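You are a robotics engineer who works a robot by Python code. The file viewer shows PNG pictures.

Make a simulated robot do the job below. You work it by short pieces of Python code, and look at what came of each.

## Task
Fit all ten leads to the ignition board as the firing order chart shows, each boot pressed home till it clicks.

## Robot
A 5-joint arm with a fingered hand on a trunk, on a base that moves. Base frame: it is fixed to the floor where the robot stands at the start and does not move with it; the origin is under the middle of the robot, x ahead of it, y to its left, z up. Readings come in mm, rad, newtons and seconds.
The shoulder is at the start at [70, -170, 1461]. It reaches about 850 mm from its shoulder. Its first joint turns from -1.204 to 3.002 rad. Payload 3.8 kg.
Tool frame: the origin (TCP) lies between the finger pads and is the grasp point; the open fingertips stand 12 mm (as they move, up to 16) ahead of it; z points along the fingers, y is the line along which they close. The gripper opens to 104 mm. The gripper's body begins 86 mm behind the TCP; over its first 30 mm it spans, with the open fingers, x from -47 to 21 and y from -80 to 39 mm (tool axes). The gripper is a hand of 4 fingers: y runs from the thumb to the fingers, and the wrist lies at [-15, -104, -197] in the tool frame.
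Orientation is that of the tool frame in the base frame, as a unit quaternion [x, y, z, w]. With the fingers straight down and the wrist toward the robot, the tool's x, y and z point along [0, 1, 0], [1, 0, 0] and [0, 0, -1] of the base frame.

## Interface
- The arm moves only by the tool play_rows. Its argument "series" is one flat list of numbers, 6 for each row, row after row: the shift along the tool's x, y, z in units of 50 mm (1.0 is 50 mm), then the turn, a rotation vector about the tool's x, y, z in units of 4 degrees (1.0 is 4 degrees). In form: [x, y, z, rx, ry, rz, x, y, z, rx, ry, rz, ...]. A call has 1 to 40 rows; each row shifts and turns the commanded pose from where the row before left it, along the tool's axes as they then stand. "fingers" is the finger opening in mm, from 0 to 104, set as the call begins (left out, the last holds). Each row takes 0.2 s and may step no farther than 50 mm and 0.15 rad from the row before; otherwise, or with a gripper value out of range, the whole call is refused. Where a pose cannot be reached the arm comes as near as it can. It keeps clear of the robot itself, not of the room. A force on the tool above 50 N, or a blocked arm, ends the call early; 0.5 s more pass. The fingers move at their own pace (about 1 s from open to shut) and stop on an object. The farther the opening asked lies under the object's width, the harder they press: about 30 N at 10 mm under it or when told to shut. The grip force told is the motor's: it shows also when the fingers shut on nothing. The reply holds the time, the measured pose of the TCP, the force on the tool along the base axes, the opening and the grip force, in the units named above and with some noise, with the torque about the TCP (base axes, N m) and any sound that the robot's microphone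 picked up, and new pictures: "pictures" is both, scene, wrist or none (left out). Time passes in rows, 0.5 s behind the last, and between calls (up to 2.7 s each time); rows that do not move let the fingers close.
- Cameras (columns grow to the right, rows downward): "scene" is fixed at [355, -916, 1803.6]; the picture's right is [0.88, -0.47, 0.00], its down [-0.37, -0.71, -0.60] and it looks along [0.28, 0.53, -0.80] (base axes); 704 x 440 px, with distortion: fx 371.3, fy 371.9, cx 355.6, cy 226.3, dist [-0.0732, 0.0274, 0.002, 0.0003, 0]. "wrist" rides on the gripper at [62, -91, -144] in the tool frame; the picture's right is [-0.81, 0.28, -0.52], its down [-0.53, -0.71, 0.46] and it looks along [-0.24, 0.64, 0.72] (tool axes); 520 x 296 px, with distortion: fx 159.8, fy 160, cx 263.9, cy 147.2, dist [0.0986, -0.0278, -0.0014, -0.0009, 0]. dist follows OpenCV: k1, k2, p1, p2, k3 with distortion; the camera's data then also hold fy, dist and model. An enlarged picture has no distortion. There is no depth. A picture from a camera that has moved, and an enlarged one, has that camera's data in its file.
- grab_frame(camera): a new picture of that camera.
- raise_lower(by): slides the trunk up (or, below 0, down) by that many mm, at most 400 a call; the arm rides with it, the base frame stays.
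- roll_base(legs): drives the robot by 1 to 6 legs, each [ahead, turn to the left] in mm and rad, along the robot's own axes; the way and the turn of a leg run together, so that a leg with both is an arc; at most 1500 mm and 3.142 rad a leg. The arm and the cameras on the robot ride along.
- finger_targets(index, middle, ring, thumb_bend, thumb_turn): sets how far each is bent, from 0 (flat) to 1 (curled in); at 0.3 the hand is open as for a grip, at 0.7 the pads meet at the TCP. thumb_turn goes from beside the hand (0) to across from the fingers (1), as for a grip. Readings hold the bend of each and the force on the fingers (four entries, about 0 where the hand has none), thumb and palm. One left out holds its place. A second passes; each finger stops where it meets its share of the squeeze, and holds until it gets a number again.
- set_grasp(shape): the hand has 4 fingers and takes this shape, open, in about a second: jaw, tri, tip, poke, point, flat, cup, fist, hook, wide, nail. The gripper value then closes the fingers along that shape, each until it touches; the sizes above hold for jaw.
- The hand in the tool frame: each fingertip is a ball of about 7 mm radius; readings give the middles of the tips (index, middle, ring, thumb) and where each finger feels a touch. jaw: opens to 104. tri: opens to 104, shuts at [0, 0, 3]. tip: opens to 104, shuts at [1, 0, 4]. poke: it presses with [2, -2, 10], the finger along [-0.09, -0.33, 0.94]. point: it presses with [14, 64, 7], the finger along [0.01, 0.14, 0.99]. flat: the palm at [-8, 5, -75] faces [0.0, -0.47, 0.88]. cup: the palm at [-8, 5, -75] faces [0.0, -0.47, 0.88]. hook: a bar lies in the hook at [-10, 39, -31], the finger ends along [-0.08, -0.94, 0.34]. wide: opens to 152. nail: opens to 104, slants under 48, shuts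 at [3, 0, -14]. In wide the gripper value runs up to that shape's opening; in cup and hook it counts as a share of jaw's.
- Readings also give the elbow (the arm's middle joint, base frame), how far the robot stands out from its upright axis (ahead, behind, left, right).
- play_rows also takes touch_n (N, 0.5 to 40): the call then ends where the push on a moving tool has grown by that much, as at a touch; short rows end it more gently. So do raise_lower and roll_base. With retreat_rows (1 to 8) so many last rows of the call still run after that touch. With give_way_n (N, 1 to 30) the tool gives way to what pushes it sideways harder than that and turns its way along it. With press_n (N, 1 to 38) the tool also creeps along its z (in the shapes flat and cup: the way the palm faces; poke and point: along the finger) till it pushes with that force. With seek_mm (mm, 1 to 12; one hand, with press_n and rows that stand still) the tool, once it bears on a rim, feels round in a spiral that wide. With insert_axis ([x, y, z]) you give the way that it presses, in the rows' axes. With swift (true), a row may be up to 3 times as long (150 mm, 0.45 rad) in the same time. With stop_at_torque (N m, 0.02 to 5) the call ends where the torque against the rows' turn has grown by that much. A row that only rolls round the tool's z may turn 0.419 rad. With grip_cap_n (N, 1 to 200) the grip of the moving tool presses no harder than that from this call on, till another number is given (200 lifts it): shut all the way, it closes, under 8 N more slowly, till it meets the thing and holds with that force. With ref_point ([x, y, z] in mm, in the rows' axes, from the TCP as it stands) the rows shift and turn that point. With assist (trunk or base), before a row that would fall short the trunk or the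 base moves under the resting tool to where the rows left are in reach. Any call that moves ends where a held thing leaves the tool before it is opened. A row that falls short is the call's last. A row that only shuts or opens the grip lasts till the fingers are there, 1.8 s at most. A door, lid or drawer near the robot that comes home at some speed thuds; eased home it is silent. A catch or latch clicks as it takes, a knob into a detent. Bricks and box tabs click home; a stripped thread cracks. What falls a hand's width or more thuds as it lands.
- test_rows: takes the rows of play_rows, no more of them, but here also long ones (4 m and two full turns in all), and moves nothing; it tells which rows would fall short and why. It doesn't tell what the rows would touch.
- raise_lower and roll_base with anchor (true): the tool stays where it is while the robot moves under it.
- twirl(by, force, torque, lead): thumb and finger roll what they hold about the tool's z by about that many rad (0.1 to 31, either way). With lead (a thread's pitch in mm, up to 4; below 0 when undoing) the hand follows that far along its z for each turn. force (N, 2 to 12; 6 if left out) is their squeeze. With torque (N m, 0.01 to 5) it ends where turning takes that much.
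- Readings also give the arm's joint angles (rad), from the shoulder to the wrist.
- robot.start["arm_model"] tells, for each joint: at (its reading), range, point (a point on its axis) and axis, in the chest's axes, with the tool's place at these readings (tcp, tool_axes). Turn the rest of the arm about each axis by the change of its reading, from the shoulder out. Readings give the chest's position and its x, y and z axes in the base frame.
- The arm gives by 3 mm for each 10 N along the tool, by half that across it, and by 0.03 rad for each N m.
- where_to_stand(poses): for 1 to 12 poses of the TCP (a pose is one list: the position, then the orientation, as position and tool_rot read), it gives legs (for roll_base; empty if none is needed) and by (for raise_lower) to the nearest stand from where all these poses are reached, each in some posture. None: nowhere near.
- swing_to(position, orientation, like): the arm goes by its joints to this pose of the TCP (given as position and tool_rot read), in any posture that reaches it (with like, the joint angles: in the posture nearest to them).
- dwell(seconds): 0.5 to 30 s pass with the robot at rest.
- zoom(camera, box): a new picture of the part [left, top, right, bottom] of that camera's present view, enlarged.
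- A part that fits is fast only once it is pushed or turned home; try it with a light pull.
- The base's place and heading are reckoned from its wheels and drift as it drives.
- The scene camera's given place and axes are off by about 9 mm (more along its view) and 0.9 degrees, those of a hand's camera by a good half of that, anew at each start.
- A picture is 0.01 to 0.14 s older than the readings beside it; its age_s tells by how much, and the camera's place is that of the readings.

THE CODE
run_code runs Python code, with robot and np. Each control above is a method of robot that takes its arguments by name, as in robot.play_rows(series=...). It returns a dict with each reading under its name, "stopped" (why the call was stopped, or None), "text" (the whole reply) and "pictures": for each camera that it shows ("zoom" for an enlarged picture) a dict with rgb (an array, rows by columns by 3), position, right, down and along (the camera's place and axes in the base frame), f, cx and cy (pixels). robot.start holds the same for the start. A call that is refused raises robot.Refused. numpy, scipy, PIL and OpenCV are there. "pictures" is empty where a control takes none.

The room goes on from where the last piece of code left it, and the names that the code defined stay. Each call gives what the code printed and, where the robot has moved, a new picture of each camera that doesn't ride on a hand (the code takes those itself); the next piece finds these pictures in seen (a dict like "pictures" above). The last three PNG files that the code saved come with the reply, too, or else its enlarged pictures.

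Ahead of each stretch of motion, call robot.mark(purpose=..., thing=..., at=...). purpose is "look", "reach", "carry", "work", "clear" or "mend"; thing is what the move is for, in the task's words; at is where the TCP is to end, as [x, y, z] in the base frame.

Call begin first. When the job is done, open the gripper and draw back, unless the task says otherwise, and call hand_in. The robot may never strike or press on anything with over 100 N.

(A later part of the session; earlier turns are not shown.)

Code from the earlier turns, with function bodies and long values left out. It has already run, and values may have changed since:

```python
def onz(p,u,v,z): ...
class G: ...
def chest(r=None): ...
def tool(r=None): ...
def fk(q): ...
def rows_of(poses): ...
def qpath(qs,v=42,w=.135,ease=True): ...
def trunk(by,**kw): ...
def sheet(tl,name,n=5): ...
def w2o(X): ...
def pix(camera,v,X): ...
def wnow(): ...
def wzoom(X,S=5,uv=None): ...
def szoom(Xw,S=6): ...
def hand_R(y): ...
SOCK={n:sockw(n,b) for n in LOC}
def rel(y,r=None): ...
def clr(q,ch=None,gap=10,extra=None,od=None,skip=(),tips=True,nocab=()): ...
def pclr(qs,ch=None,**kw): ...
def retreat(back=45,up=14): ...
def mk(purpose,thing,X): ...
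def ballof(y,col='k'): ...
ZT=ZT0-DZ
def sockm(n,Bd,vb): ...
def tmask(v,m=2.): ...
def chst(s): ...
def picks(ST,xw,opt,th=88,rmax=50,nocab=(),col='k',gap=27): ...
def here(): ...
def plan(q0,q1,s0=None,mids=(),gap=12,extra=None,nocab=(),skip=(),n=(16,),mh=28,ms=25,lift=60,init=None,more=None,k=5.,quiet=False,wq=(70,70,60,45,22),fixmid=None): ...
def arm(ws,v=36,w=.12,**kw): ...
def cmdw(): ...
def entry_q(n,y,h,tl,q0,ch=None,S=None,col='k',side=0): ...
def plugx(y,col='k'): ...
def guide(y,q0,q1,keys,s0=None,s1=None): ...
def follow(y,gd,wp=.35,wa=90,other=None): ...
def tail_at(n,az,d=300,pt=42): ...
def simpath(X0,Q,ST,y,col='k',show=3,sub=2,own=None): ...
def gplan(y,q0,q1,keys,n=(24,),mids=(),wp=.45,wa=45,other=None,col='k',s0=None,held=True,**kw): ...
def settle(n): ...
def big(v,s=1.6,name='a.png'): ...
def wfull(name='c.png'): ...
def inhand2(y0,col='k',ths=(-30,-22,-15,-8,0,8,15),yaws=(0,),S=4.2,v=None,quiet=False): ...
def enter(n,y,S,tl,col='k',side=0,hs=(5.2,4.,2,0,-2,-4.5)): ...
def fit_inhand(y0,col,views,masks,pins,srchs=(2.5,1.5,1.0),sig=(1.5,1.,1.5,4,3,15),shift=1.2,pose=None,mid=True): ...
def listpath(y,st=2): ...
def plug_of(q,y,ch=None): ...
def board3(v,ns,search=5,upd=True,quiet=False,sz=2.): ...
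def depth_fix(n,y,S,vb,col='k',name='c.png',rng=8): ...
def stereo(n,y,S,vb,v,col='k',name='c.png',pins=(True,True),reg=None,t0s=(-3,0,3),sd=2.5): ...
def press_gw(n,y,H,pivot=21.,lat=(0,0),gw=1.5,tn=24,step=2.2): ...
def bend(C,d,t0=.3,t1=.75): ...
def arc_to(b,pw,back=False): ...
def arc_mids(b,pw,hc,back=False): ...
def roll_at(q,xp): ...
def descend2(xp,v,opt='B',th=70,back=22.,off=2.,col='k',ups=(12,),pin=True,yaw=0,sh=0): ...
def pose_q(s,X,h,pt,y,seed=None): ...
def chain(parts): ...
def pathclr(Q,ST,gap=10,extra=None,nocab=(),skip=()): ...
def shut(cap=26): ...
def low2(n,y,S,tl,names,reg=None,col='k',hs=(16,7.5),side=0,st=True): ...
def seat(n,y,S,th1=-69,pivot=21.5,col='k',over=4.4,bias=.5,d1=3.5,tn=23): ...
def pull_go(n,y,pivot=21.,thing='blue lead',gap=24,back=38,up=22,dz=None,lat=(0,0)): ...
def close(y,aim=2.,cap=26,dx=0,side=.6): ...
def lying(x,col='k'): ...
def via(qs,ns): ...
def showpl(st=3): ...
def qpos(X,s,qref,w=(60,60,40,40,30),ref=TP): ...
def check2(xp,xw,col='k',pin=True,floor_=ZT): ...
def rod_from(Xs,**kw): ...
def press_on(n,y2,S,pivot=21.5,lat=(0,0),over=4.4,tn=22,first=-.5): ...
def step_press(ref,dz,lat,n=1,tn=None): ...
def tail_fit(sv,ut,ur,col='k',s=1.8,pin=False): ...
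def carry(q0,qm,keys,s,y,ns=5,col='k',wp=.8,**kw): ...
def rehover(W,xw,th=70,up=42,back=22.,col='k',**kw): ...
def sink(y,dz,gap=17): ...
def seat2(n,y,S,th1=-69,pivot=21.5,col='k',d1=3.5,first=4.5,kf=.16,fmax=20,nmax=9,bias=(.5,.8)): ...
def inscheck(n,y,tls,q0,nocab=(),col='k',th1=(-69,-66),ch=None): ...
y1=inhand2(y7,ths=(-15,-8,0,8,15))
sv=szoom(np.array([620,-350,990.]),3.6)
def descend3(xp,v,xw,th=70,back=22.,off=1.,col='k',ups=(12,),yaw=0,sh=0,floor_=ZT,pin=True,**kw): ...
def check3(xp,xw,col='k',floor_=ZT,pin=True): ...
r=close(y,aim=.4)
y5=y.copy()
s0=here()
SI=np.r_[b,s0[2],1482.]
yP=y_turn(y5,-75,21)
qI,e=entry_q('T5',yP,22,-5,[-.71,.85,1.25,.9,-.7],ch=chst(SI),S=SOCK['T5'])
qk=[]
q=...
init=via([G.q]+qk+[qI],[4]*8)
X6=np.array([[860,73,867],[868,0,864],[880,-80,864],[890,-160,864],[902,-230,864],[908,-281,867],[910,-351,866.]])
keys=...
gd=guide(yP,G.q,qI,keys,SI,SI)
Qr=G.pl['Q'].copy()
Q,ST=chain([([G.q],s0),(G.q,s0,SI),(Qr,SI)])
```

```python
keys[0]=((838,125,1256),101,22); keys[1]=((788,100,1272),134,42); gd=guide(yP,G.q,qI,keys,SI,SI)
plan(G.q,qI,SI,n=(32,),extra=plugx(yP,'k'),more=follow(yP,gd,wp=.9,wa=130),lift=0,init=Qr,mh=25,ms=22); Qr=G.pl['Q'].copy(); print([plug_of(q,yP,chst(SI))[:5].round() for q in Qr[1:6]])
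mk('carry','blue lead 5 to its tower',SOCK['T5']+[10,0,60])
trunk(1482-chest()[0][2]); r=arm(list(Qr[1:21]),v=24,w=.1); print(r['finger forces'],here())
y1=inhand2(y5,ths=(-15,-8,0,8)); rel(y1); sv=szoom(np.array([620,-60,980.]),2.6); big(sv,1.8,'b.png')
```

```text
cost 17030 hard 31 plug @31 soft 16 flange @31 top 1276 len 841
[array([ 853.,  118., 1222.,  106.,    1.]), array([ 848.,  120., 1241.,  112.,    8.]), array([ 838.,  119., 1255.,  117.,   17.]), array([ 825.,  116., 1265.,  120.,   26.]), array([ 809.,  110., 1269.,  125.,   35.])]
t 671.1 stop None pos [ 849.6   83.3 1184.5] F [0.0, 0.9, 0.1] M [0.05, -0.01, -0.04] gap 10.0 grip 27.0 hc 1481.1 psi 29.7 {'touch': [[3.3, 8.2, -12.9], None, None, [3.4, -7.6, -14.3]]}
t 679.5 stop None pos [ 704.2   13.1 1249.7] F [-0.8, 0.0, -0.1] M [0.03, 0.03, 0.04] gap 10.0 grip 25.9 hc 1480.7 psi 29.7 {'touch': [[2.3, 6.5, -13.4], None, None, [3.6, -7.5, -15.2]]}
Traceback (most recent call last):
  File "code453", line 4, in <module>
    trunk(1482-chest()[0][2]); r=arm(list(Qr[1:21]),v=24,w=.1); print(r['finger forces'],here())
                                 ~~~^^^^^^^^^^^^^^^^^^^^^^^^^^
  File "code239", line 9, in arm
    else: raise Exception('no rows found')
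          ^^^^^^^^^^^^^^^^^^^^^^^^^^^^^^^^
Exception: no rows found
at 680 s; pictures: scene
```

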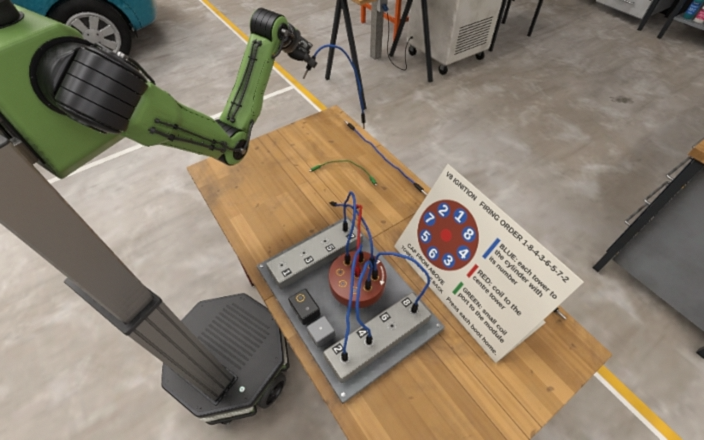

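```python
print(G.q,here()); i0=int(np.argmin([np.abs(q-G.q).max() for q in Qr])); print(i0); print(Qr[i0:22].round(2))
qs=qpath(list(Qr[i0+1:21]),v=24,w=.1)[:40]; print(robot.test_rows(series=rows_of([fk(q) for q in qs]))['text'])
```

```text
[ 0.57 -0.13  1.88 -1.58 -1.32] [  92.64 -173.84   29.76 1480.7 ]
11
[[ 0.6  -0.12  1.84 -1.58 -1.28]
 [ 0.52 -0.14  1.94 -1.58 -1.39]
 [ 0.41 -0.15  2.05 -1.54 -1.53]
 [ 0.28 -0.17  2.15 -1.44 -1.69]
 [ 0.14 -0.19  2.22 -1.31 -1.83]
 [ 0.01 -0.2   2.26 -1.16 -1.9 ]
 [-0.11 -0.18  2.28 -1.   -1.89]
 [-0.22 -0.14  2.28 -0.85 -1.83]
 [-0.32 -0.06  2.27 -0.7  -1.71]
 [-0.41  0.06  2.25 -0.54 -1.57]
 [-0.51  0.21  2.22 -0.38 -1.41]]
would fall short: row 5, 6, 7, 9, 12 (row 5: the arm would meet the robot's body; short by 18.0 mm and 0.087 rad; another posture of the arm reaches the last pose; with assist the robot looks for a place from which the rows are in reach)
fingertips at the last pose, as now bent (base frame): [[571.0, -134.0, 1129.0], [529.0, -140.0, 1152.0], [525.0, -138.0, 1169.0], [567.0, -157.0, 1133.0]]
at 681 s; pictures: scene
```

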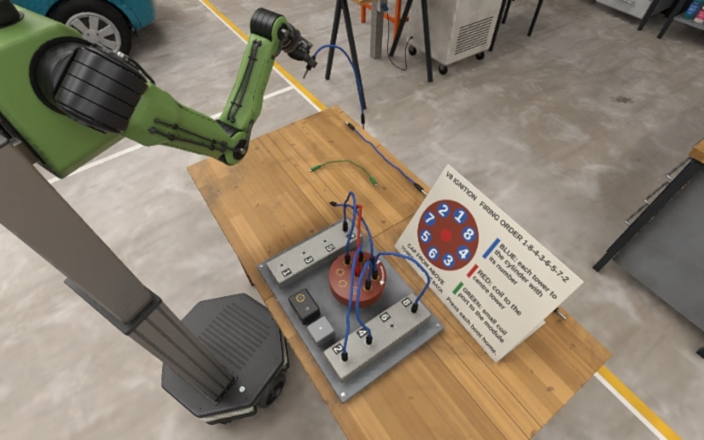

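```python
y1=inhand2(y5,ths=(-15,-8,0,8)); rel(y1); yP=y1.copy(); yP[5]=0; SI=here()
qI,e=entry_q('T5',yP,22,-(abs(yP[3])-70),qI); print(qI.round(2),e)
keys=[((675,-60,1228),222,64),((635,-115,1180),280,70),((585,-190,1100),298,78),((525,-315,1055),295,82),((508,-432,1030),250,86)]
gd=guide(yP,G.q,qI,keys,SI,SI); init=np.vstack([G.q,Qr[12:-1],qI]); init[1:9,1]=np.linspace(-.05,.2,8)
plan(G.q,qI,SI,n=(len(init)-1,),extra=plugx(yP,'k'),more=follow(yP,gd,wp=.9,wa=130),lift=0,init=init,mh=25,ms=22); Qr2=G.pl['Q'].copy(); listpath(yP,1)
qs=qpath(list(Qr2[1:12]),v=24,w=.1)[:40]; print(robot.test_rows(series=rows_of([fk(q) for q in qs]))['text'])
Q,ST=chain([(Qr2,SI)]); out=simpath(np.array([[735,25,1280],[800,25,1320],[880,25,1270],[900,25,1100],[905,25,970.]]),Q,ST,yP,'k',show=2); Xs=settle('T5')
```

```text
in hand [ 23.5   1.  -10.2 -83.9   0.9   4.4] ([80], 0.02)
   index back 21.0 boot outward by 1.9 side 11.9
   middle back 37.8 boot outward by 45.1 side -2.5
   thumb back 20.7 boot outward by 3.4 side -12.6
[-0.78  0.98  1.21  1.06 -0.71] 25.35457171929729
cost 9100 hard 30 plug @20 soft 15 flange @20 top 1250 len 600
[  30. 1481.] [ 688.   25. 1240. -173.   51.] [ 0.57 -0.13  1.88 -1.58 -1.32] e -3
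[  30. 1481.] [ 685.   -3. 1237. -164.   57.] [ 0.49 -0.1   1.98 -1.55 -1.44] e 0
[  30. 1481.] [ 681.  -28. 1232. -153.   61.] [ 0.4  -0.07  2.08 -1.5  -1.55] e 3
[  30. 1481.] [ 675.  -51. 1226. -140.   65.] [ 0.29 -0.04  2.16 -1.4  -1.63] e 6
[  30. 1481.] [ 667.  -71. 1217. -124.   68.] [ 0.17 -0.02  2.22 -1.26 -1.7 ] e 8
[  30. 1481.] [ 657.  -90. 1204. -106.   70.] [ 0.04  0.01  2.26 -1.08 -1.75] e 10
[  30. 1481.] [ 645. -108. 1189.  -92.   70.] [-0.1   0.05  2.27 -0.89 -1.77] e 12
[  30. 1481.] [ 632. -127. 1170.  -82.   71.] [-0.22  0.11  2.26 -0.7  -1.72] e 12
[  30. 1481.] [ 618. -145. 1149.  -74.   73.] [-0.33  0.19  2.24 -0.51 -1.62] e 12
[  30. 1481.] [ 604. -164. 1129.  -67.   75.] [-0.44  0.3   2.2  -0.33 -1.49] e 12
[  30. 1481.] [ 590. -184. 1110.  -60.   78.] [-0.53  0.44  2.14 -0.14 -1.36] e 15
[  30. 1481.] [ 576. -205. 1093.  -54.   79.] [-0.62  0.58  2.07  0.06 -1.24] e 21
[  30. 1481.] [ 562. -229. 1079.  -51.   80.] [-0.7   0.73  1.99  0.26 -1.15] e 28
[  30. 1481.] [ 549. -255. 1068.  -51.   80.] [-0.76  0.86  1.89  0.46 -1.08] e 35
[  30. 1481.] [ 536. -284. 1059.  -52.   82.] [-0.82  0.96  1.79  0.65 -1.04] e 41
[  30. 1481.] [ 526. -315. 1053.  -56.   83.] [-0.86  1.02  1.68  0.83 -1.02] e 44
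[  30. 1481.] [ 518. -347. 1047.  -62.   84.] [-0.89  1.05  1.57  0.98 -1.  ] e 46
[  30. 1481.] [ 514. -377. 1041.  -72.   84.] [-0.9   1.05  1.46  1.09 -0.99] e 45
[  30. 1481.] [ 513. -404. 1033.  -92.   85.] [-0.89  1.04  1.37  1.16 -0.96] e 43
[  30. 1481.] [ 519. -424. 1022. -119.   83.] [-0.87  1.02  1.3   1.18 -0.9 ] e 38
[  30. 1481.] [ 532. -438. 1008. -142.   80.] [-0.83  1.    1.25  1.14 -0.81] e 32
[  30. 1481.] [ 550. -451.  993. -155.   76.] [-0.78  0.98  1.21  1.06 -0.71] e 25
every row is in reach
fingertips at the last pose, as now bent (base frame): [[564.0, -202.0, 1111.0], [522.0, -222.0, 1127.0], [516.0, -222.0, 1143.0], [567.0, -226.0, 1115.0]]
 0.0 plug [ 688.   25. 1240. -173.   51.] tail [890.  49. 954.] pitch 83 cab (326, 'r') hand 35 ring2 chart 431
 2.0 plug [ 681.  -28. 1232. -153.   61.] tail [862.  66. 965.] pitch 82 cab (326, '1') hand 33 ring2 chart 435
 4.0 plug [ 667.  -71. 1217. -124.   68.] tail [780.  97. 962.] pitch 82 cab (306, '1') hand 28 ring2 chart 411
 6.0 plug [ 645. -108. 1189.  -92.   70.] tail [650.  94. 937.] pitch 82 cab (265, '1') hand 22 ring2 chart 394
 8.0 plug [ 618. -145. 1149.  -74.   73.] tail [563.  50. 903.] pitch 82 cab (222, '7') hand 20 ring2 chart 373
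10.0 plug [ 590. -184. 1110.  -60.   78.] tail [490.  -9. 872.] pitch 81 cab (173, '7') hand 18 ring2 chart 351
12.0 plug [ 562. -229. 1079.  -51.   80.] tail [452. -35. 862.] pitch 77 cab (135, '7') hand 21 ring2 chart 334
14.0 plug [ 536. -284. 1059.  -52.   82.] tail [451. -40. 862.] pitch 66 cab (115, '7') hand 25 ring2 chart 320
16.0 plug [ 518. -347. 1047.  -62.   84.] tail [452. -88. 862.] pitch 64 cab (114, '7') hand 27 ring2 chart 311
18.0 plug [ 513. -404. 1033.  -92.   85.] tail [ 460. -128.  862.] pitch 60 cab (82, '7') hand 28 ring2 chart 301
20.0 plug [ 532. -438. 1008. -142.   80.] tail [ 471. -142.  862.] pitch 51 cab (44, '7') hand 28 ring2 chart 270
21.0 plug [ 550. -451.  993. -155.   76.] tail [ 483. -149.  862.] pitch 45 cab (19, '7') hand 28 ring2 chart 245
tail [ 482. -147.  862.] rear [ 491. -189.  914.] top 1057.0 [('1', np.float64(85.0)), ('8', np.float64(92.0)), ('4', np.float64(85.0)), ('2', np.float64(58.0)), ('r', np.float64(46.0)), ('7', np.float64(34.0))]
at 681 s; pictures: scene, a.png
```

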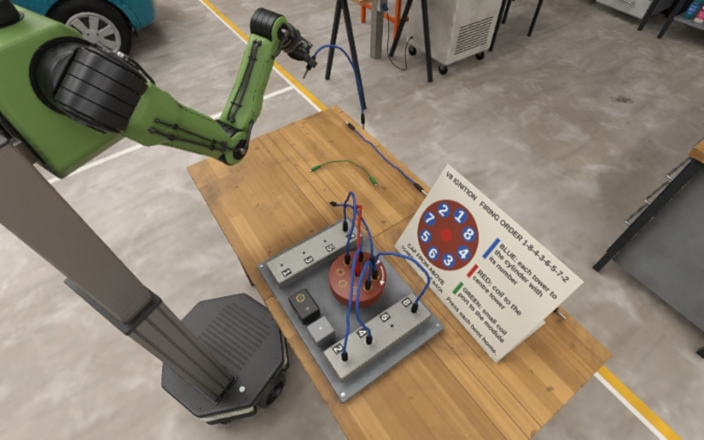

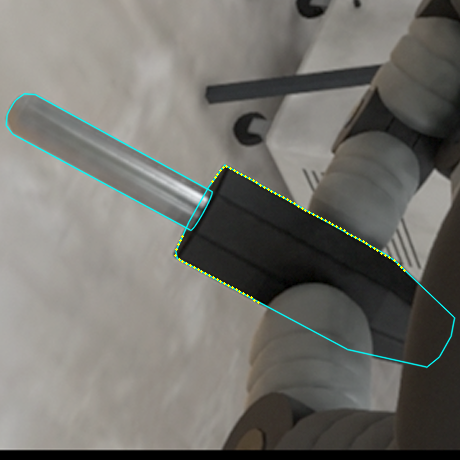

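```python
r=arm(list(Qr2[1:17]),v=22,w=.09); print(r['finger forces'],here())
y1=inhand2(yP,ths=(-15,-8,0,8)); rel(y1); sv=szoom(np.array([540,-200,980.]),2.6); big(sv,1.8,'b.png'); wfull()
```

```text
t 684.6 stop None pos [ 596.  -188.3 1133.4] F [-0.2, -0.4, 0.1] M [-0.03, -0.02, -0.02] gap 9.3 grip 26.2 hc 1480.7 psi 29.7 {'touch': [[2.7, 7.0, -11.7], None, None, [1.8, -7.6, -14.3]], 'out of reach, approached as far as the arm can': "row 16 (row 16: the arm can't take that pose from this posture; short by 20.0 mm and 0.087 rad)"}
t 686.0 stop None pos [ 594.  -194.8 1129.2] F [-0.3, -0.2, 0.4] M [-0.06, -0.02, 0.01] gap 9.3 grip 26.0 hc 1481.3 psi 29.7 {'touch': [[2.0, 8.0, -12.5], None, None, [2.1, -8.1, -13.7]], 'out of reach, approached as far as the arm can': "row 2 (row 2: the arm can't take that pose from this posture; short by 9.0 mm and 0.035 rad)"}
t 690.9 stop None pos [ 522.8 -350.4 1069.8] F [-0.2, -0.6, -0.2] M [-0.04, -0.02, -0.01] gap 8.8 grip 26.3 hc 1481.4 psi 29.7 {'touch': [[1.8, 7.1, -12.5], None, None, [4.1, -7.8, -13.3]]}
[23.6, 0.1, 0.1, 0.0, 22.9, 0.0] [  93.54 -174.34   29.76 1481.4 ]
in hand [ 22.8   0.2  -5.9 -70.6  -0.9  13. ] ([43], 0.41)
   index back 20.4 boot outward by 0.8 side 11.8
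   middle back 47.9 boot outward by 39.5 side -3.1
   thumb back 22.2 boot outward by 2.7 side -12.5
at 693 s; pictures: scene, a.png, b.png, c.png
```

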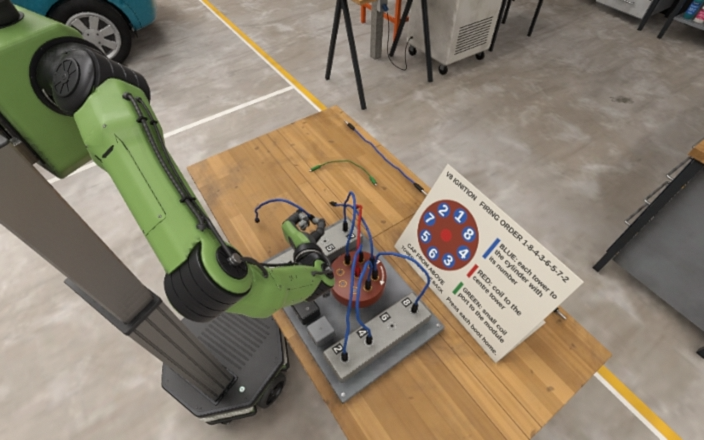

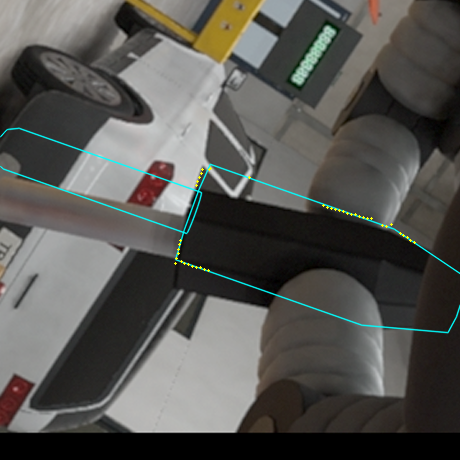

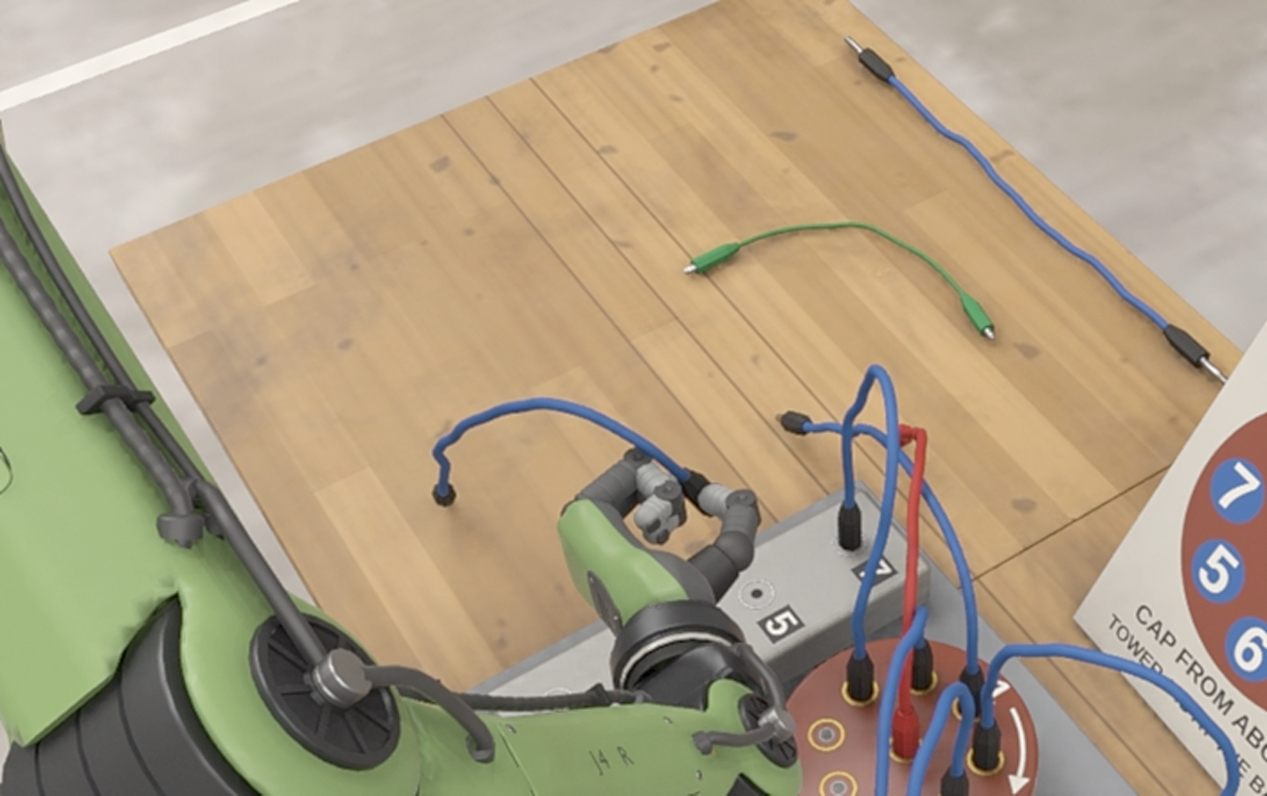

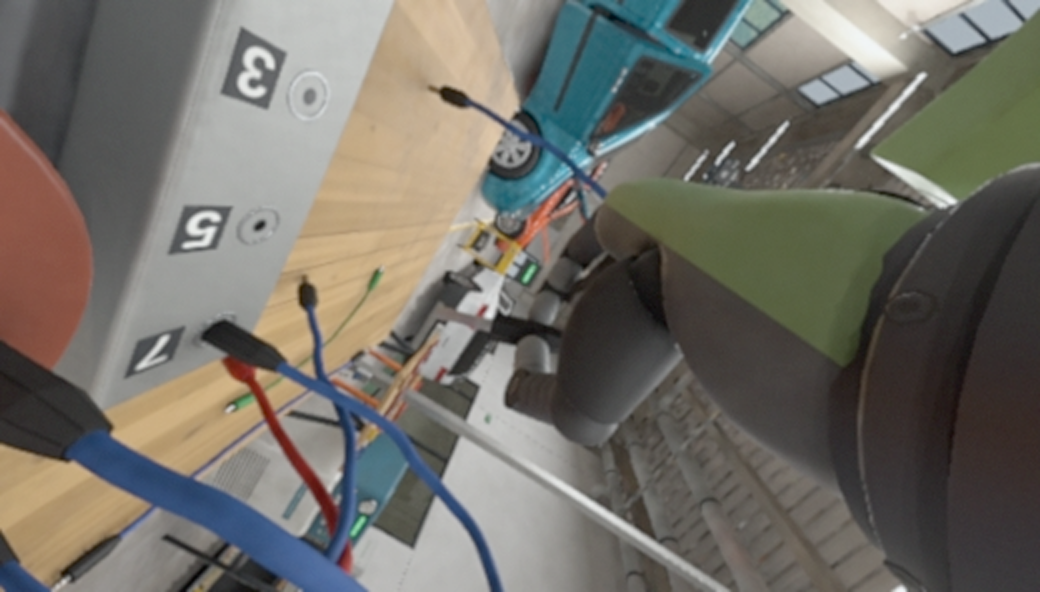

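```python
y1=inhand2(yP,ths=(-20,-12,-4,4,12),yaws=(-6,-12,-18)); rel(y1); print(G.last['fingertips'],plug_of(G.q,y1,chst(here())).round()); print(onz(sv,444/1.8,500/1.8,ZT+3))
```

```text
in hand [ 22.3  -2.   -3.2 -70.4  -6.6 -29.2] ([87], 0.2)
   index back 22.1 boot outward by 3.4 side 11.7
   middle back 48.1 boot outward by 41.8 side -5.7
   thumb back 21.5 boot outward by 5.2 side -12.4
[[4.0, 12.3, -13.3], [-9.3, -2.1, -59.1], [-25.4, -4.7, -65.7], [2.6, -11.9, -15.8]] [ 527. -345. 1048.   -8.   72.  -77.]
[ 410.01 -117.42  863.08]
at 696 s; pictures: a.png
```

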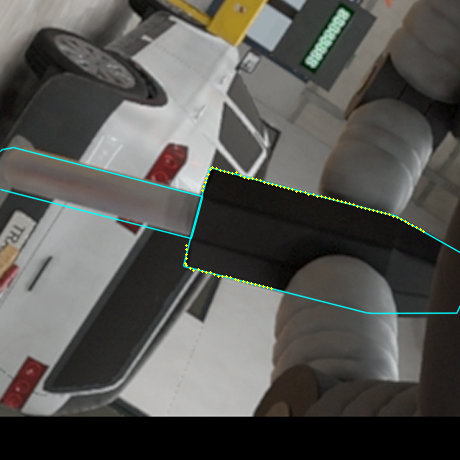

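```python
yP=np.array([22.5,-1.5,-3.8,-67.,-4.,0]); TL=0
qI,e=entry_q('T5',yP,24,TL,qI); print(qI.round(2),e,clr(qI,extra=plugx(yP,'k')))
W=gplan(yP,G.q,qI,[((512,-425,1025),-20,85)],n=(10,),mh=22,ms=20); listpath(yP,2)
r=arm(list(W[0]),v=18,w=.08,still=1); print(r['finger forces'])
y1=inhand2(yP,ths=(-12,-4,4,12),yaws=(4,0,-5)); rel(y1); sv=szoom(np.array([500,-330,980.]),3.2); big(sv,1.8,'b.png')
```

```text
[-0.8   0.99  1.19  1.12 -0.61] 23.7568395696959 ((17.9, 'plug', 'cap'), (2.9, 'flange', '2'))
cost 630 hard 25 plug @9 soft 10 flange @9 top 1070 len 135
[  30. 1481.] [ 526. -345. 1048.    6.   71.] [-0.89  1.05  1.57  0.98 -1.  ] e 46
[  30. 1481.] [ 519. -373. 1041.    6.   76.] [-0.92  1.08  1.49  1.06 -0.93] e 44
[  30. 1481.] [ 515. -398. 1033.    5.   81.] [-0.93  1.09  1.42  1.12 -0.85] e 41
[  30. 1481.] [ 517. -420. 1023.    2.   85.] [-0.91  1.07  1.34  1.15 -0.77] e 37
[  30. 1481.] [ 527. -438. 1010.   -2.   88.] [-0.87  1.03  1.27  1.15 -0.69] e 31
[  30. 1481.] [ 544. -453.  996.  -58.   90.] [-0.8   0.99  1.19  1.12 -0.61] e 24
t 701.6 stop None pos [ 550.6 -458.2 1015.5] F [0.9, 0.1, -0.8] M [-0.02, -0.02, 0.02] gap 8.6 grip 26.6 hc 1481.8 psi 29.7 {'touch': [[2.6, 7.3, -10.7], None, None, [3.3, -8.1, -11.3]]}
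[24.5, 0.0, 0.0, 0.0, 24.0, 0.0]
in hand [ 21.7   0.3  -1.8 -65.3  -0.6   5. ] ([88], 0.14)
   index back 21.0 boot outward by 3.1 side 11.8
   middle back 52.1 boot outward by 39.2 side -2.9
   thumb back 23.1 boot outward by 4.8 side -12.5
at 704 s; pictures: scene, a.png, b.png
```

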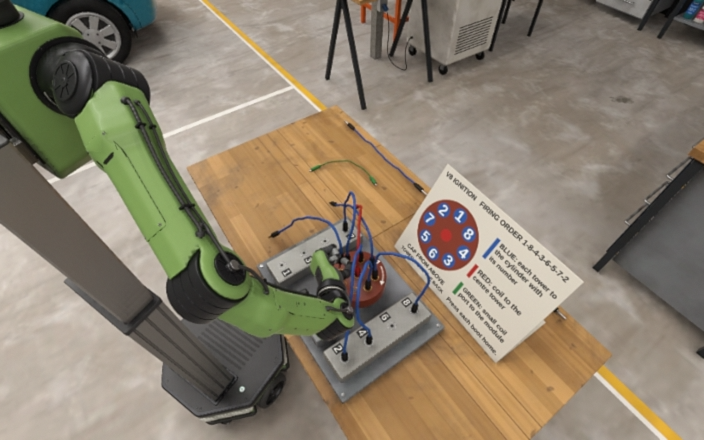

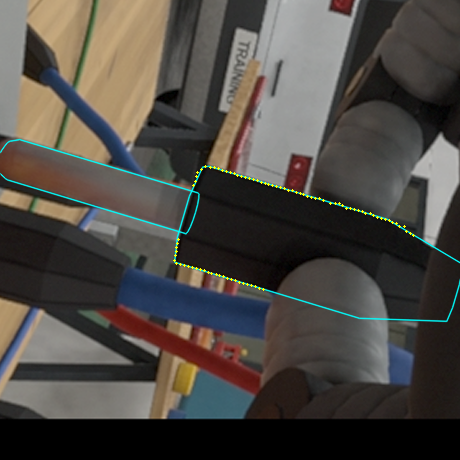

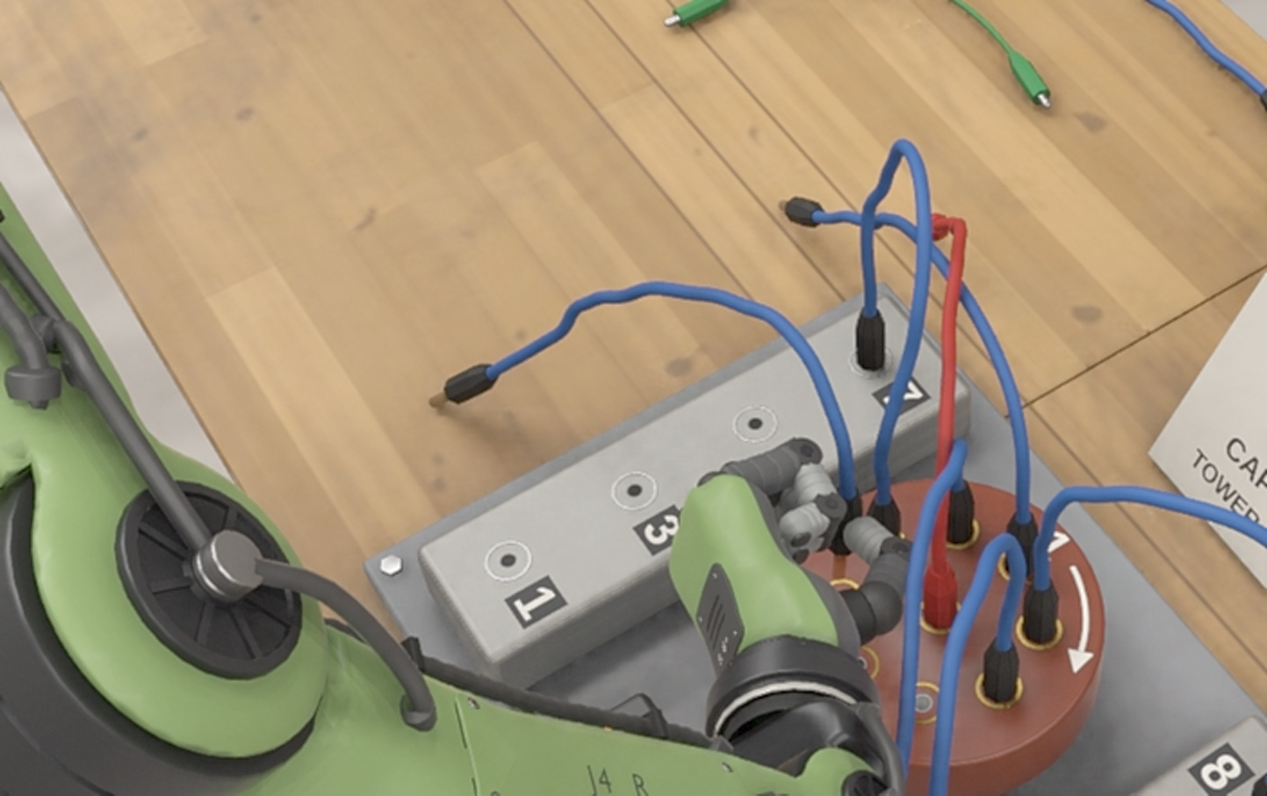

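```python
def meas3(n,y,names,col='k',S_=4.2,sig=(1,.5,1.5,4,2,25),Sb=None):
    p,R=tool(); bl,a=ballof(y,col); B=y[3]<0
    v=wzoom(p+R@(y[:3]+a*(4 if B else -4)),S_); yy,sh,nn,res=fit_inhand(y,col,[v],[tmask(v)],[B],sig=sig,srchs=(2.2,1.4,1,.7)); t1=G.tl
    w=wnow(); U=np.array([pix('wrist',w,w2o(SOCK[m])) for m in names]); ok=(U[:,0]>8)&(U[:,0]<512)&(U[:,1]>8)&(U[:,1]<288); U=U[ok]; ex=U.max(0)-U.min(0)+34; Sb=Sb or min(3.6,520/ex[0],296/ex[1])
    vb=wzoom(None,Sb,uv=(U.max(0)+U.min(0))/2); Bd,xb=board3(vb,[m for m,o in zip(names,ok) if o],upd=True); S=sockm(n,Bd,vb); pm,Rm=cmdw(); bl,a=ballof(yy,col)
    print('y',yy.round(1),nn,res,'ball-S',(pm+Rm@bl-S).round(1),'dir',(Rm@a).round(2),'Sz %.1f'%(S[2]-SOCK[n][2])); sheet(t1,'a.png'); G.v=v; G.vb=vb; G.Bd=Bd
    return yy,S
meas2=meas3
NM=['T5','T6']; y,S=meas2('T5',y1,NM); y,S=low2('T5',y,S,TL,NM,reg=['T3'],hs=(14,8)); rel(y); print(S-SOCK['T5'])
```

```text
board [-3.2  1.9  1.   3.8 -0.8 -6.1] [('T5', np.float64(0.41), np.float64(-1.1), 0.2), ('T6', np.float64(0.41), np.float64(-0.1), 0.1)]
y [ 23.    1.9  -4.  -72.5   3.4   3.6] [90] 0.14 ball-S [-1.7  4.  22.9] dir [-0.14  0.07 -0.99] Sz 1.5
e 26 ((18.7, 'th1', 'boot C'), (11.5, 'flange', '2'))
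t 709.5 stop None pos [ 544.  -461.4 1002.5] F [-0.1, -0.4, -0.1] M [-0.01, 0.05, 0.02] gap 7.7 grip 26.2 hc 1481.8 psi 29.7 {'touch': [[2.4, 7.6, -9.6], None, None, [3.3, -7.0, -10.2]]}
board [  4.6   6.   -0.3   3.2  -0.8 -12. ] [('T5', np.float64(0.4), np.float64(-2.8), 0.2), ('T6', np.float64(0.41), np.float64(-0.6), 0.1)]
y [ 22.3   0.9  -3.2 -70.6   1.1  -1.7] [88] 0.15 ball-S [-0.9 -8.5 10.8] dir [ 0.05 -0.02 -1.  ] Sz -0.8
stereo y [ 23.   -0.7  -5.4 -76.8  -3.2   0.8] t -2.8 [-0.3  0.1  0. ] [117, 90] 156 ball-S [ -2.8 -11.6  10.3] dir [-0.02 -0.13 -0.99]
   index back 21.0 boot outward by 3.4 side 11.8
   middle back 43.6 boot outward by 44.8 side -3.8
   thumb back 22.0 boot outward by 4.4 side -12.6
[-8.53 -4.98  0.03]
at 710 s; pictures: scene, a.png, b.png, c.png
```

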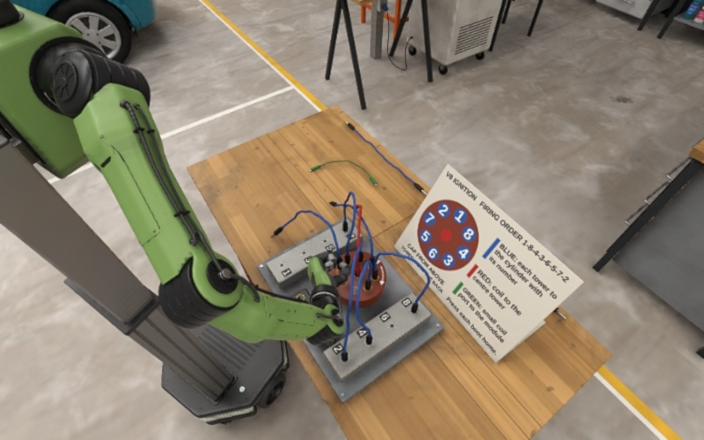

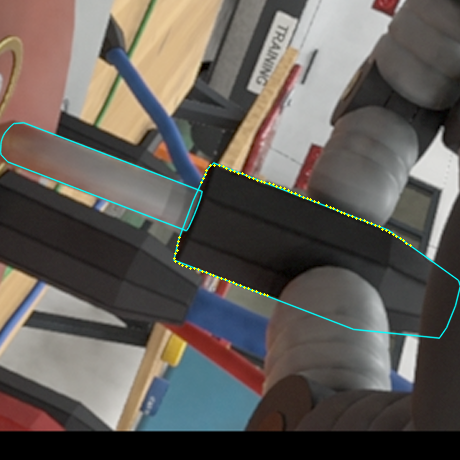

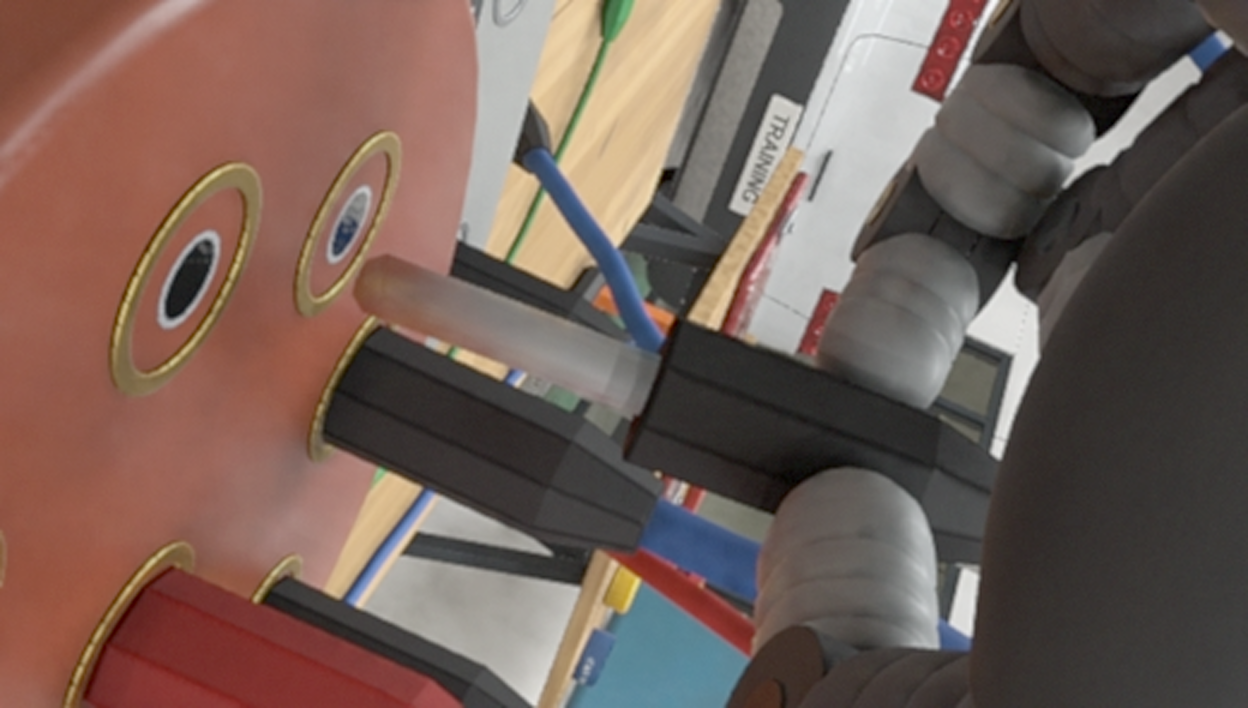

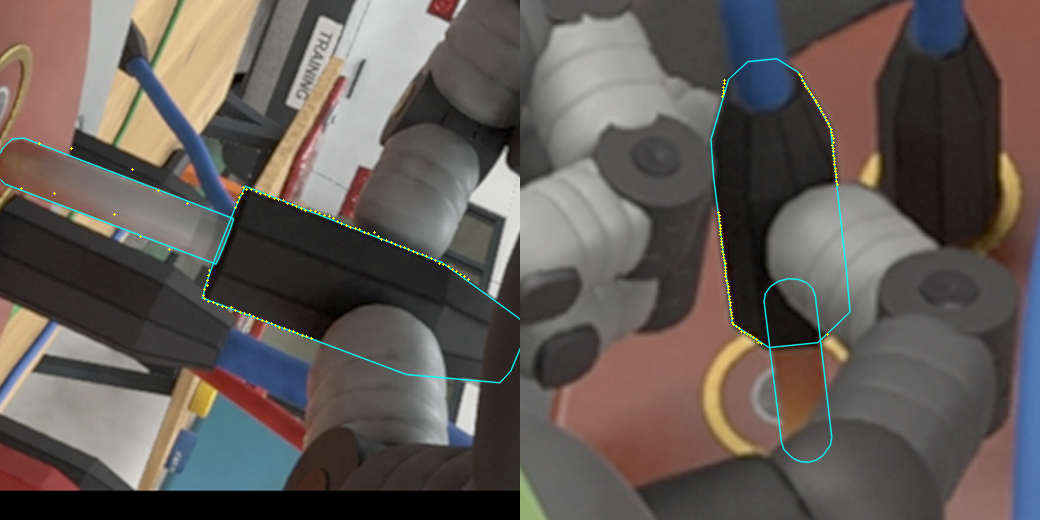

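```python
TL=-4; q,e=entry_q('T5',y,7,TL,G.q,S=S); r=arm([q],v=10,w=.06,still=1); print(r['finger_gap'],r['touch'])
p,R=tool(); a=hand_R(y)[:,0]; G.v=wzoom(p+R@(y[:3]+a*4),4.2); vb=wzoom(S,3.6); Bd,xb=board3(vb,['T5','T6'],upd=False,sz=.7); S1=sockm('T5',Bd,vb)
y,S=stereo('T5',y,S1,vb,G.v,reg=['T3']); print(S-SOCK['T5']); big(G.v,2.4,'b.png'); rel(y)
```

```text
t 710.8 stop None pos [ 548.6 -454.7  999.5] F [0.0, -0.1, 0.1] M [0.02, -0.02, 0.0] gap 7.7 grip 25.4 hc 1481.8 psi 29.7 {'touch': [[2.2, 6.6, -10.4], None, None, [3.6, -8.0, -9.5]]}
7.7 [[2.2, 6.6, -10.4], None, None, [3.6, -8.0, -9.5]]
board [ 0.6  1.  -0.1 15.3 -1.3 -6.3] [('T5', np.float64(0.39), np.float64(-1.5), 0.2), ('T6', np.float64(0.44), np.float64(-2.2), 0.2)]
stereo y [ 23.   -0.7  -5.2 -76.1  -3.1   0.9] t -5.2 [-0.2  0.1  0. ] [125, 71] 147 ball-S [-0.5  0.8  6.9] dir [-0.06 -0.02 -1.  ]
[-7.56 -5.58  0.08]
   index back 21.1 boot outward by 3.3 side 11.9
   middle back 44.1 boot outward by 44.5 side -3.8
   thumb back 22.2 boot outward by 4.3 side -12.6
at 711 s; pictures: scene, c.png, b.png
```

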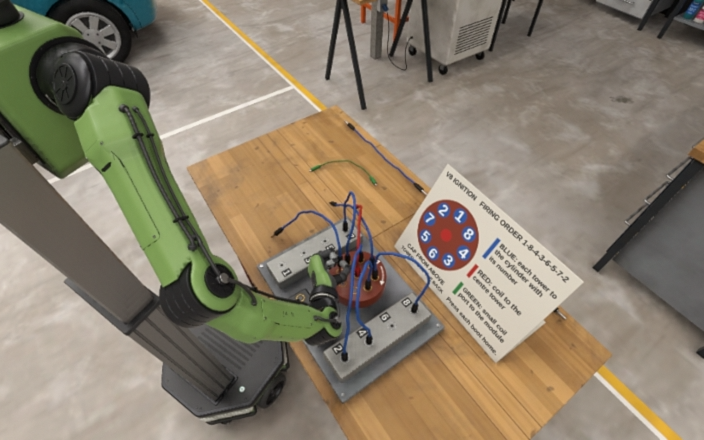

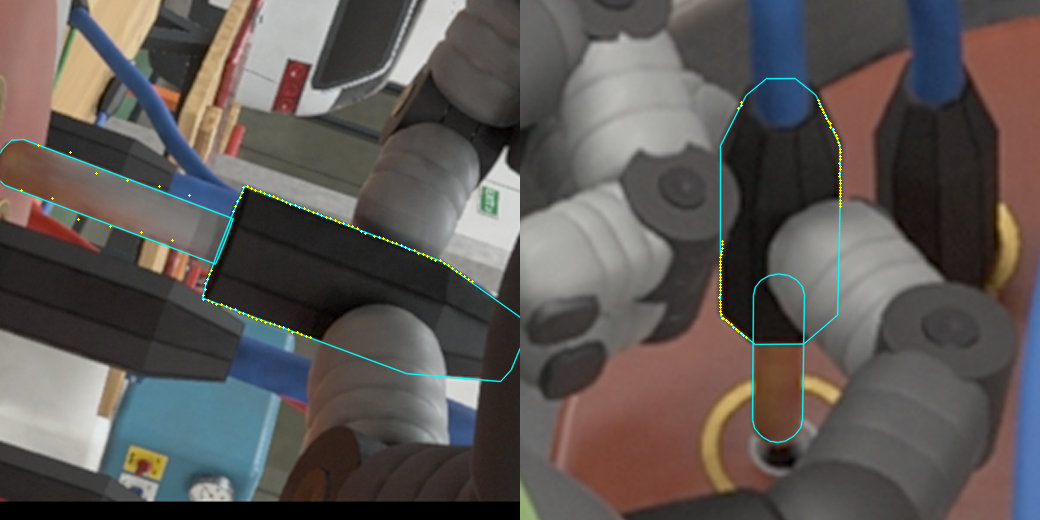

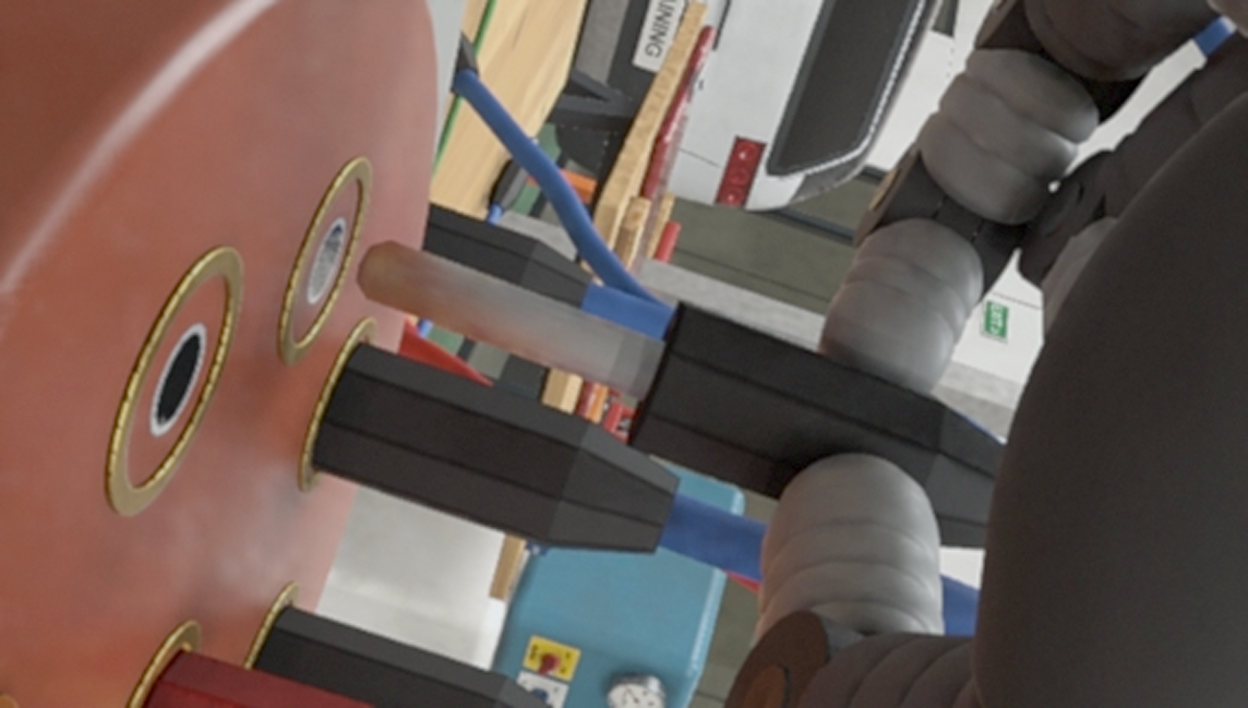

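```python
mk('work','blue lead 5 in its tower',S+[0,0,22])
r=enter('T5',y,S,TL)
if not r['stopped'] and abs(r['wrist_force'][2])<2.5: y2,r=seat2('T5',y,S,pivot=21.6,bias=(0,.8)); print(r['finger_gap'],r['touch'])
```

```text
t 712.4 stop None pos [ 550.5 -456.7  987. ] F [0.0, 0.0, 1.0] M [-0.08, 0.04, -0.01] gap 7.6 grip 25.7 hc 1481.8 psi 29.7 {'touch': [[1.8, 6.8, -10.4], None, None, [4.0, -8.8, -10.8]]}
ball-S [-0.   0.  -4.4]
left 14.3 [-0.21 -0.44  7.72] [0.01, 0.06, 0.03] None 
left 9.2 [0.64 1.44 7.32] [0.02, 0.06, 0.0] None 
left 3.9 [-2.32 -0.26 14.41] [0.04, 0.11, -0.02] None 
left 1.6 [-0.35  2.05 10.56] [0.01, 0.1, -0.05] None 
left -2.4 [-0.33  1.77 10.09] [0.05, 0.08, 0.01] snap 
lat [-0.  -4.2] [27.0, 0.1, 0.0, 0.1, 24.7, 0.0]
7.8 [[2.4, 8.2, -12.2], None, None, [1.5, -7.7, -11.2]]
at 718 s; pictures: scene, b.png
```

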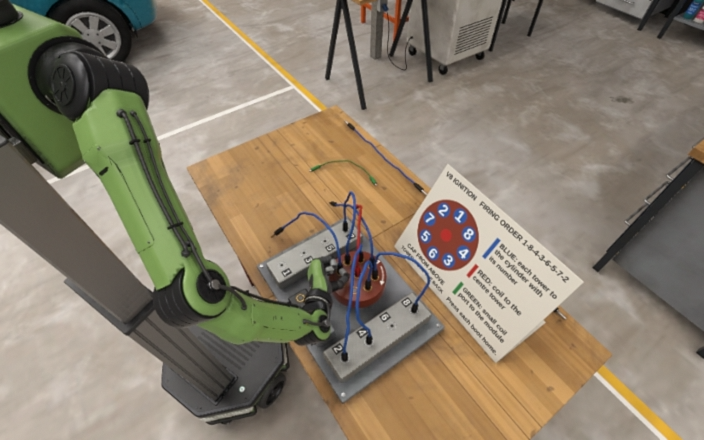

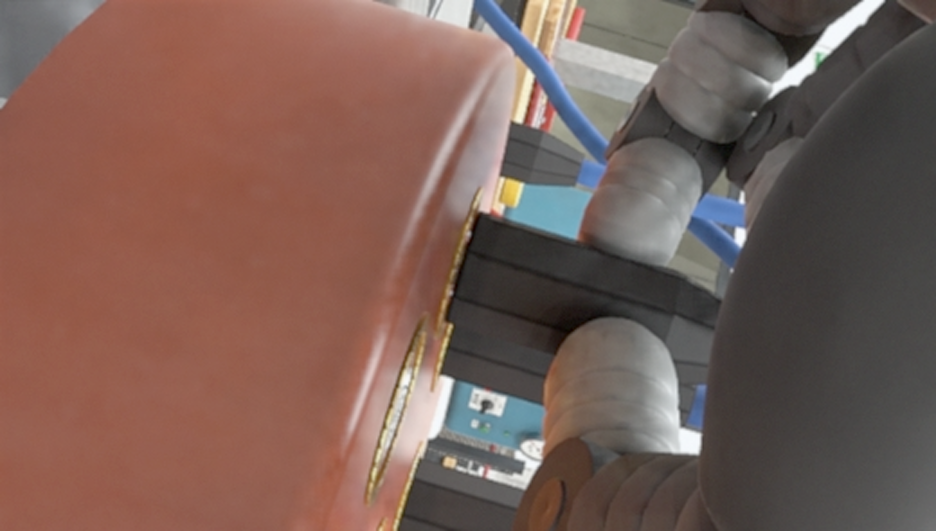

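```python
ref=y2[:3]-21.6*hand_R(y2)[:,0]; r=step_press(ref,2.6,(0,0)); vz=wzoom(S+[0,0,4],6); big(vz,2.,'a.png')
```

```text
t 718.6 stop None pos [ 546.6 -458.2  964. ] F [-0.1, 0.0, 18.6] M [-0.03, 0.17, -0.02] gap 7.9 grip 25.9 hc 1480.5 psi 29.7 {'mean force': [0.26, 0.82, 17.5], 'touch': [[1.8, 8.2, -10.8], None, None, [1.3, -7.0, -11.2]]}
at 719 s; pictures: scene, a.png
```

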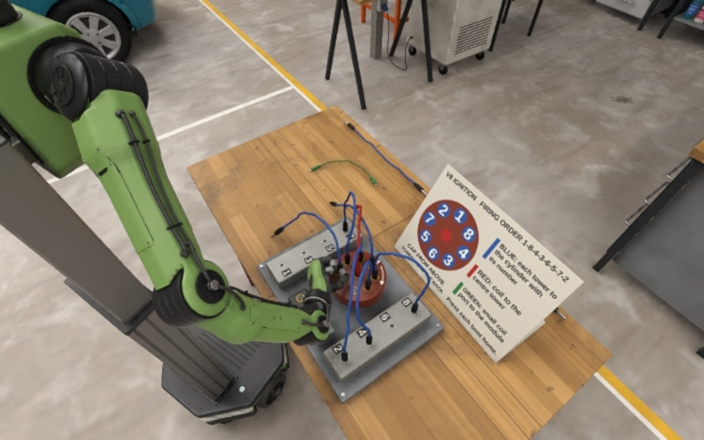

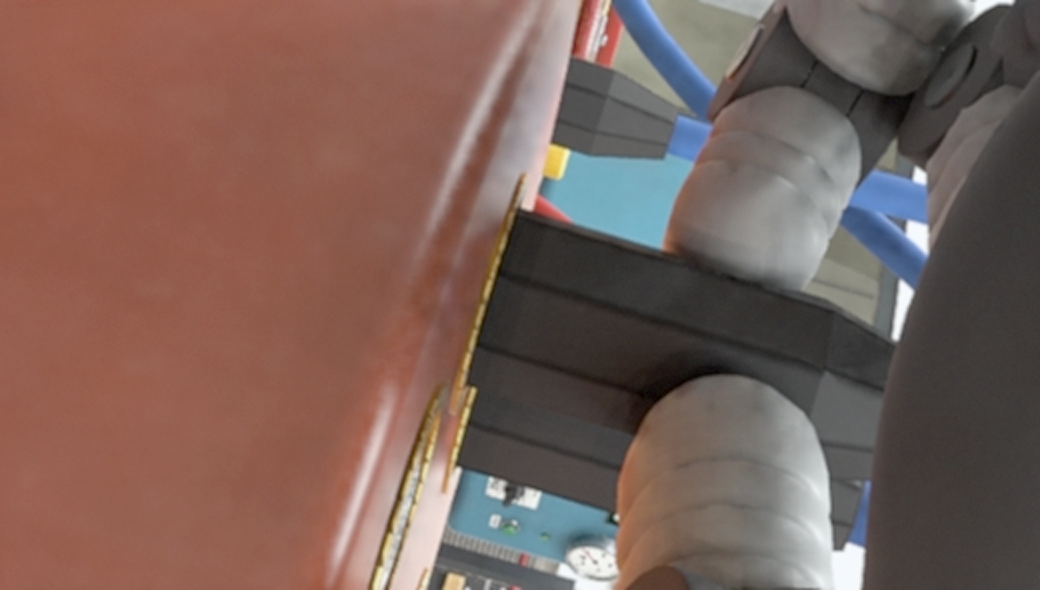

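```python
print(pclr([G.q]+retreat(38,22),gap=21))
ok=pull_go('T5',y2,21.6,'blue lead 5',gap=21,back=38,up=22,lat=(-.8,2.8)); print(ok,G.done)
SV=szoom(np.array([470,-230,930.]),5); big(SV,1.8,'c.png'); vz=wzoom(np.mean([w2o(SOCK[m]) for m in ('T5','C','T7')],0)+[0,0,8],3.2); big(vz,2.2,'a.png')
```

```text
((5.5, 'th1', 'cap', 0), (32.3, 'th0', 'r', 0))
t 719.7 stop None pos [ 548.1 -458.4  965.9] F [-0.6, 3.0, -10.6] M [0.06, -0.18, -0.01] gap 7.7 grip 25.8 hc 1481.2 psi 29.8 {'mean force': [-0.81, 2.31, -9.75], 'touch': [[4.6, 7.6, -10.4], None, None, [3.6, -8.0, -10.7]]}
((12.0, 'idx0', 'boot T5', 0), (32.0, 'flange', '2', 0))
t 722.2 stop None pos [ 510.8 -466.6  995.9] F [0.9, -0.6, 0.4] M [0.01, -0.01, 0.0] gap 20.6 grip 0.1 hc 1481.5 psi 29.7 
True ['T1', 'c8', 'T8', 'T4', 'c4', 'T2', 'c2', 'C', 'T7', 'c7', 'T5']
at 722 s; pictures: scene, c.png, a.png
```

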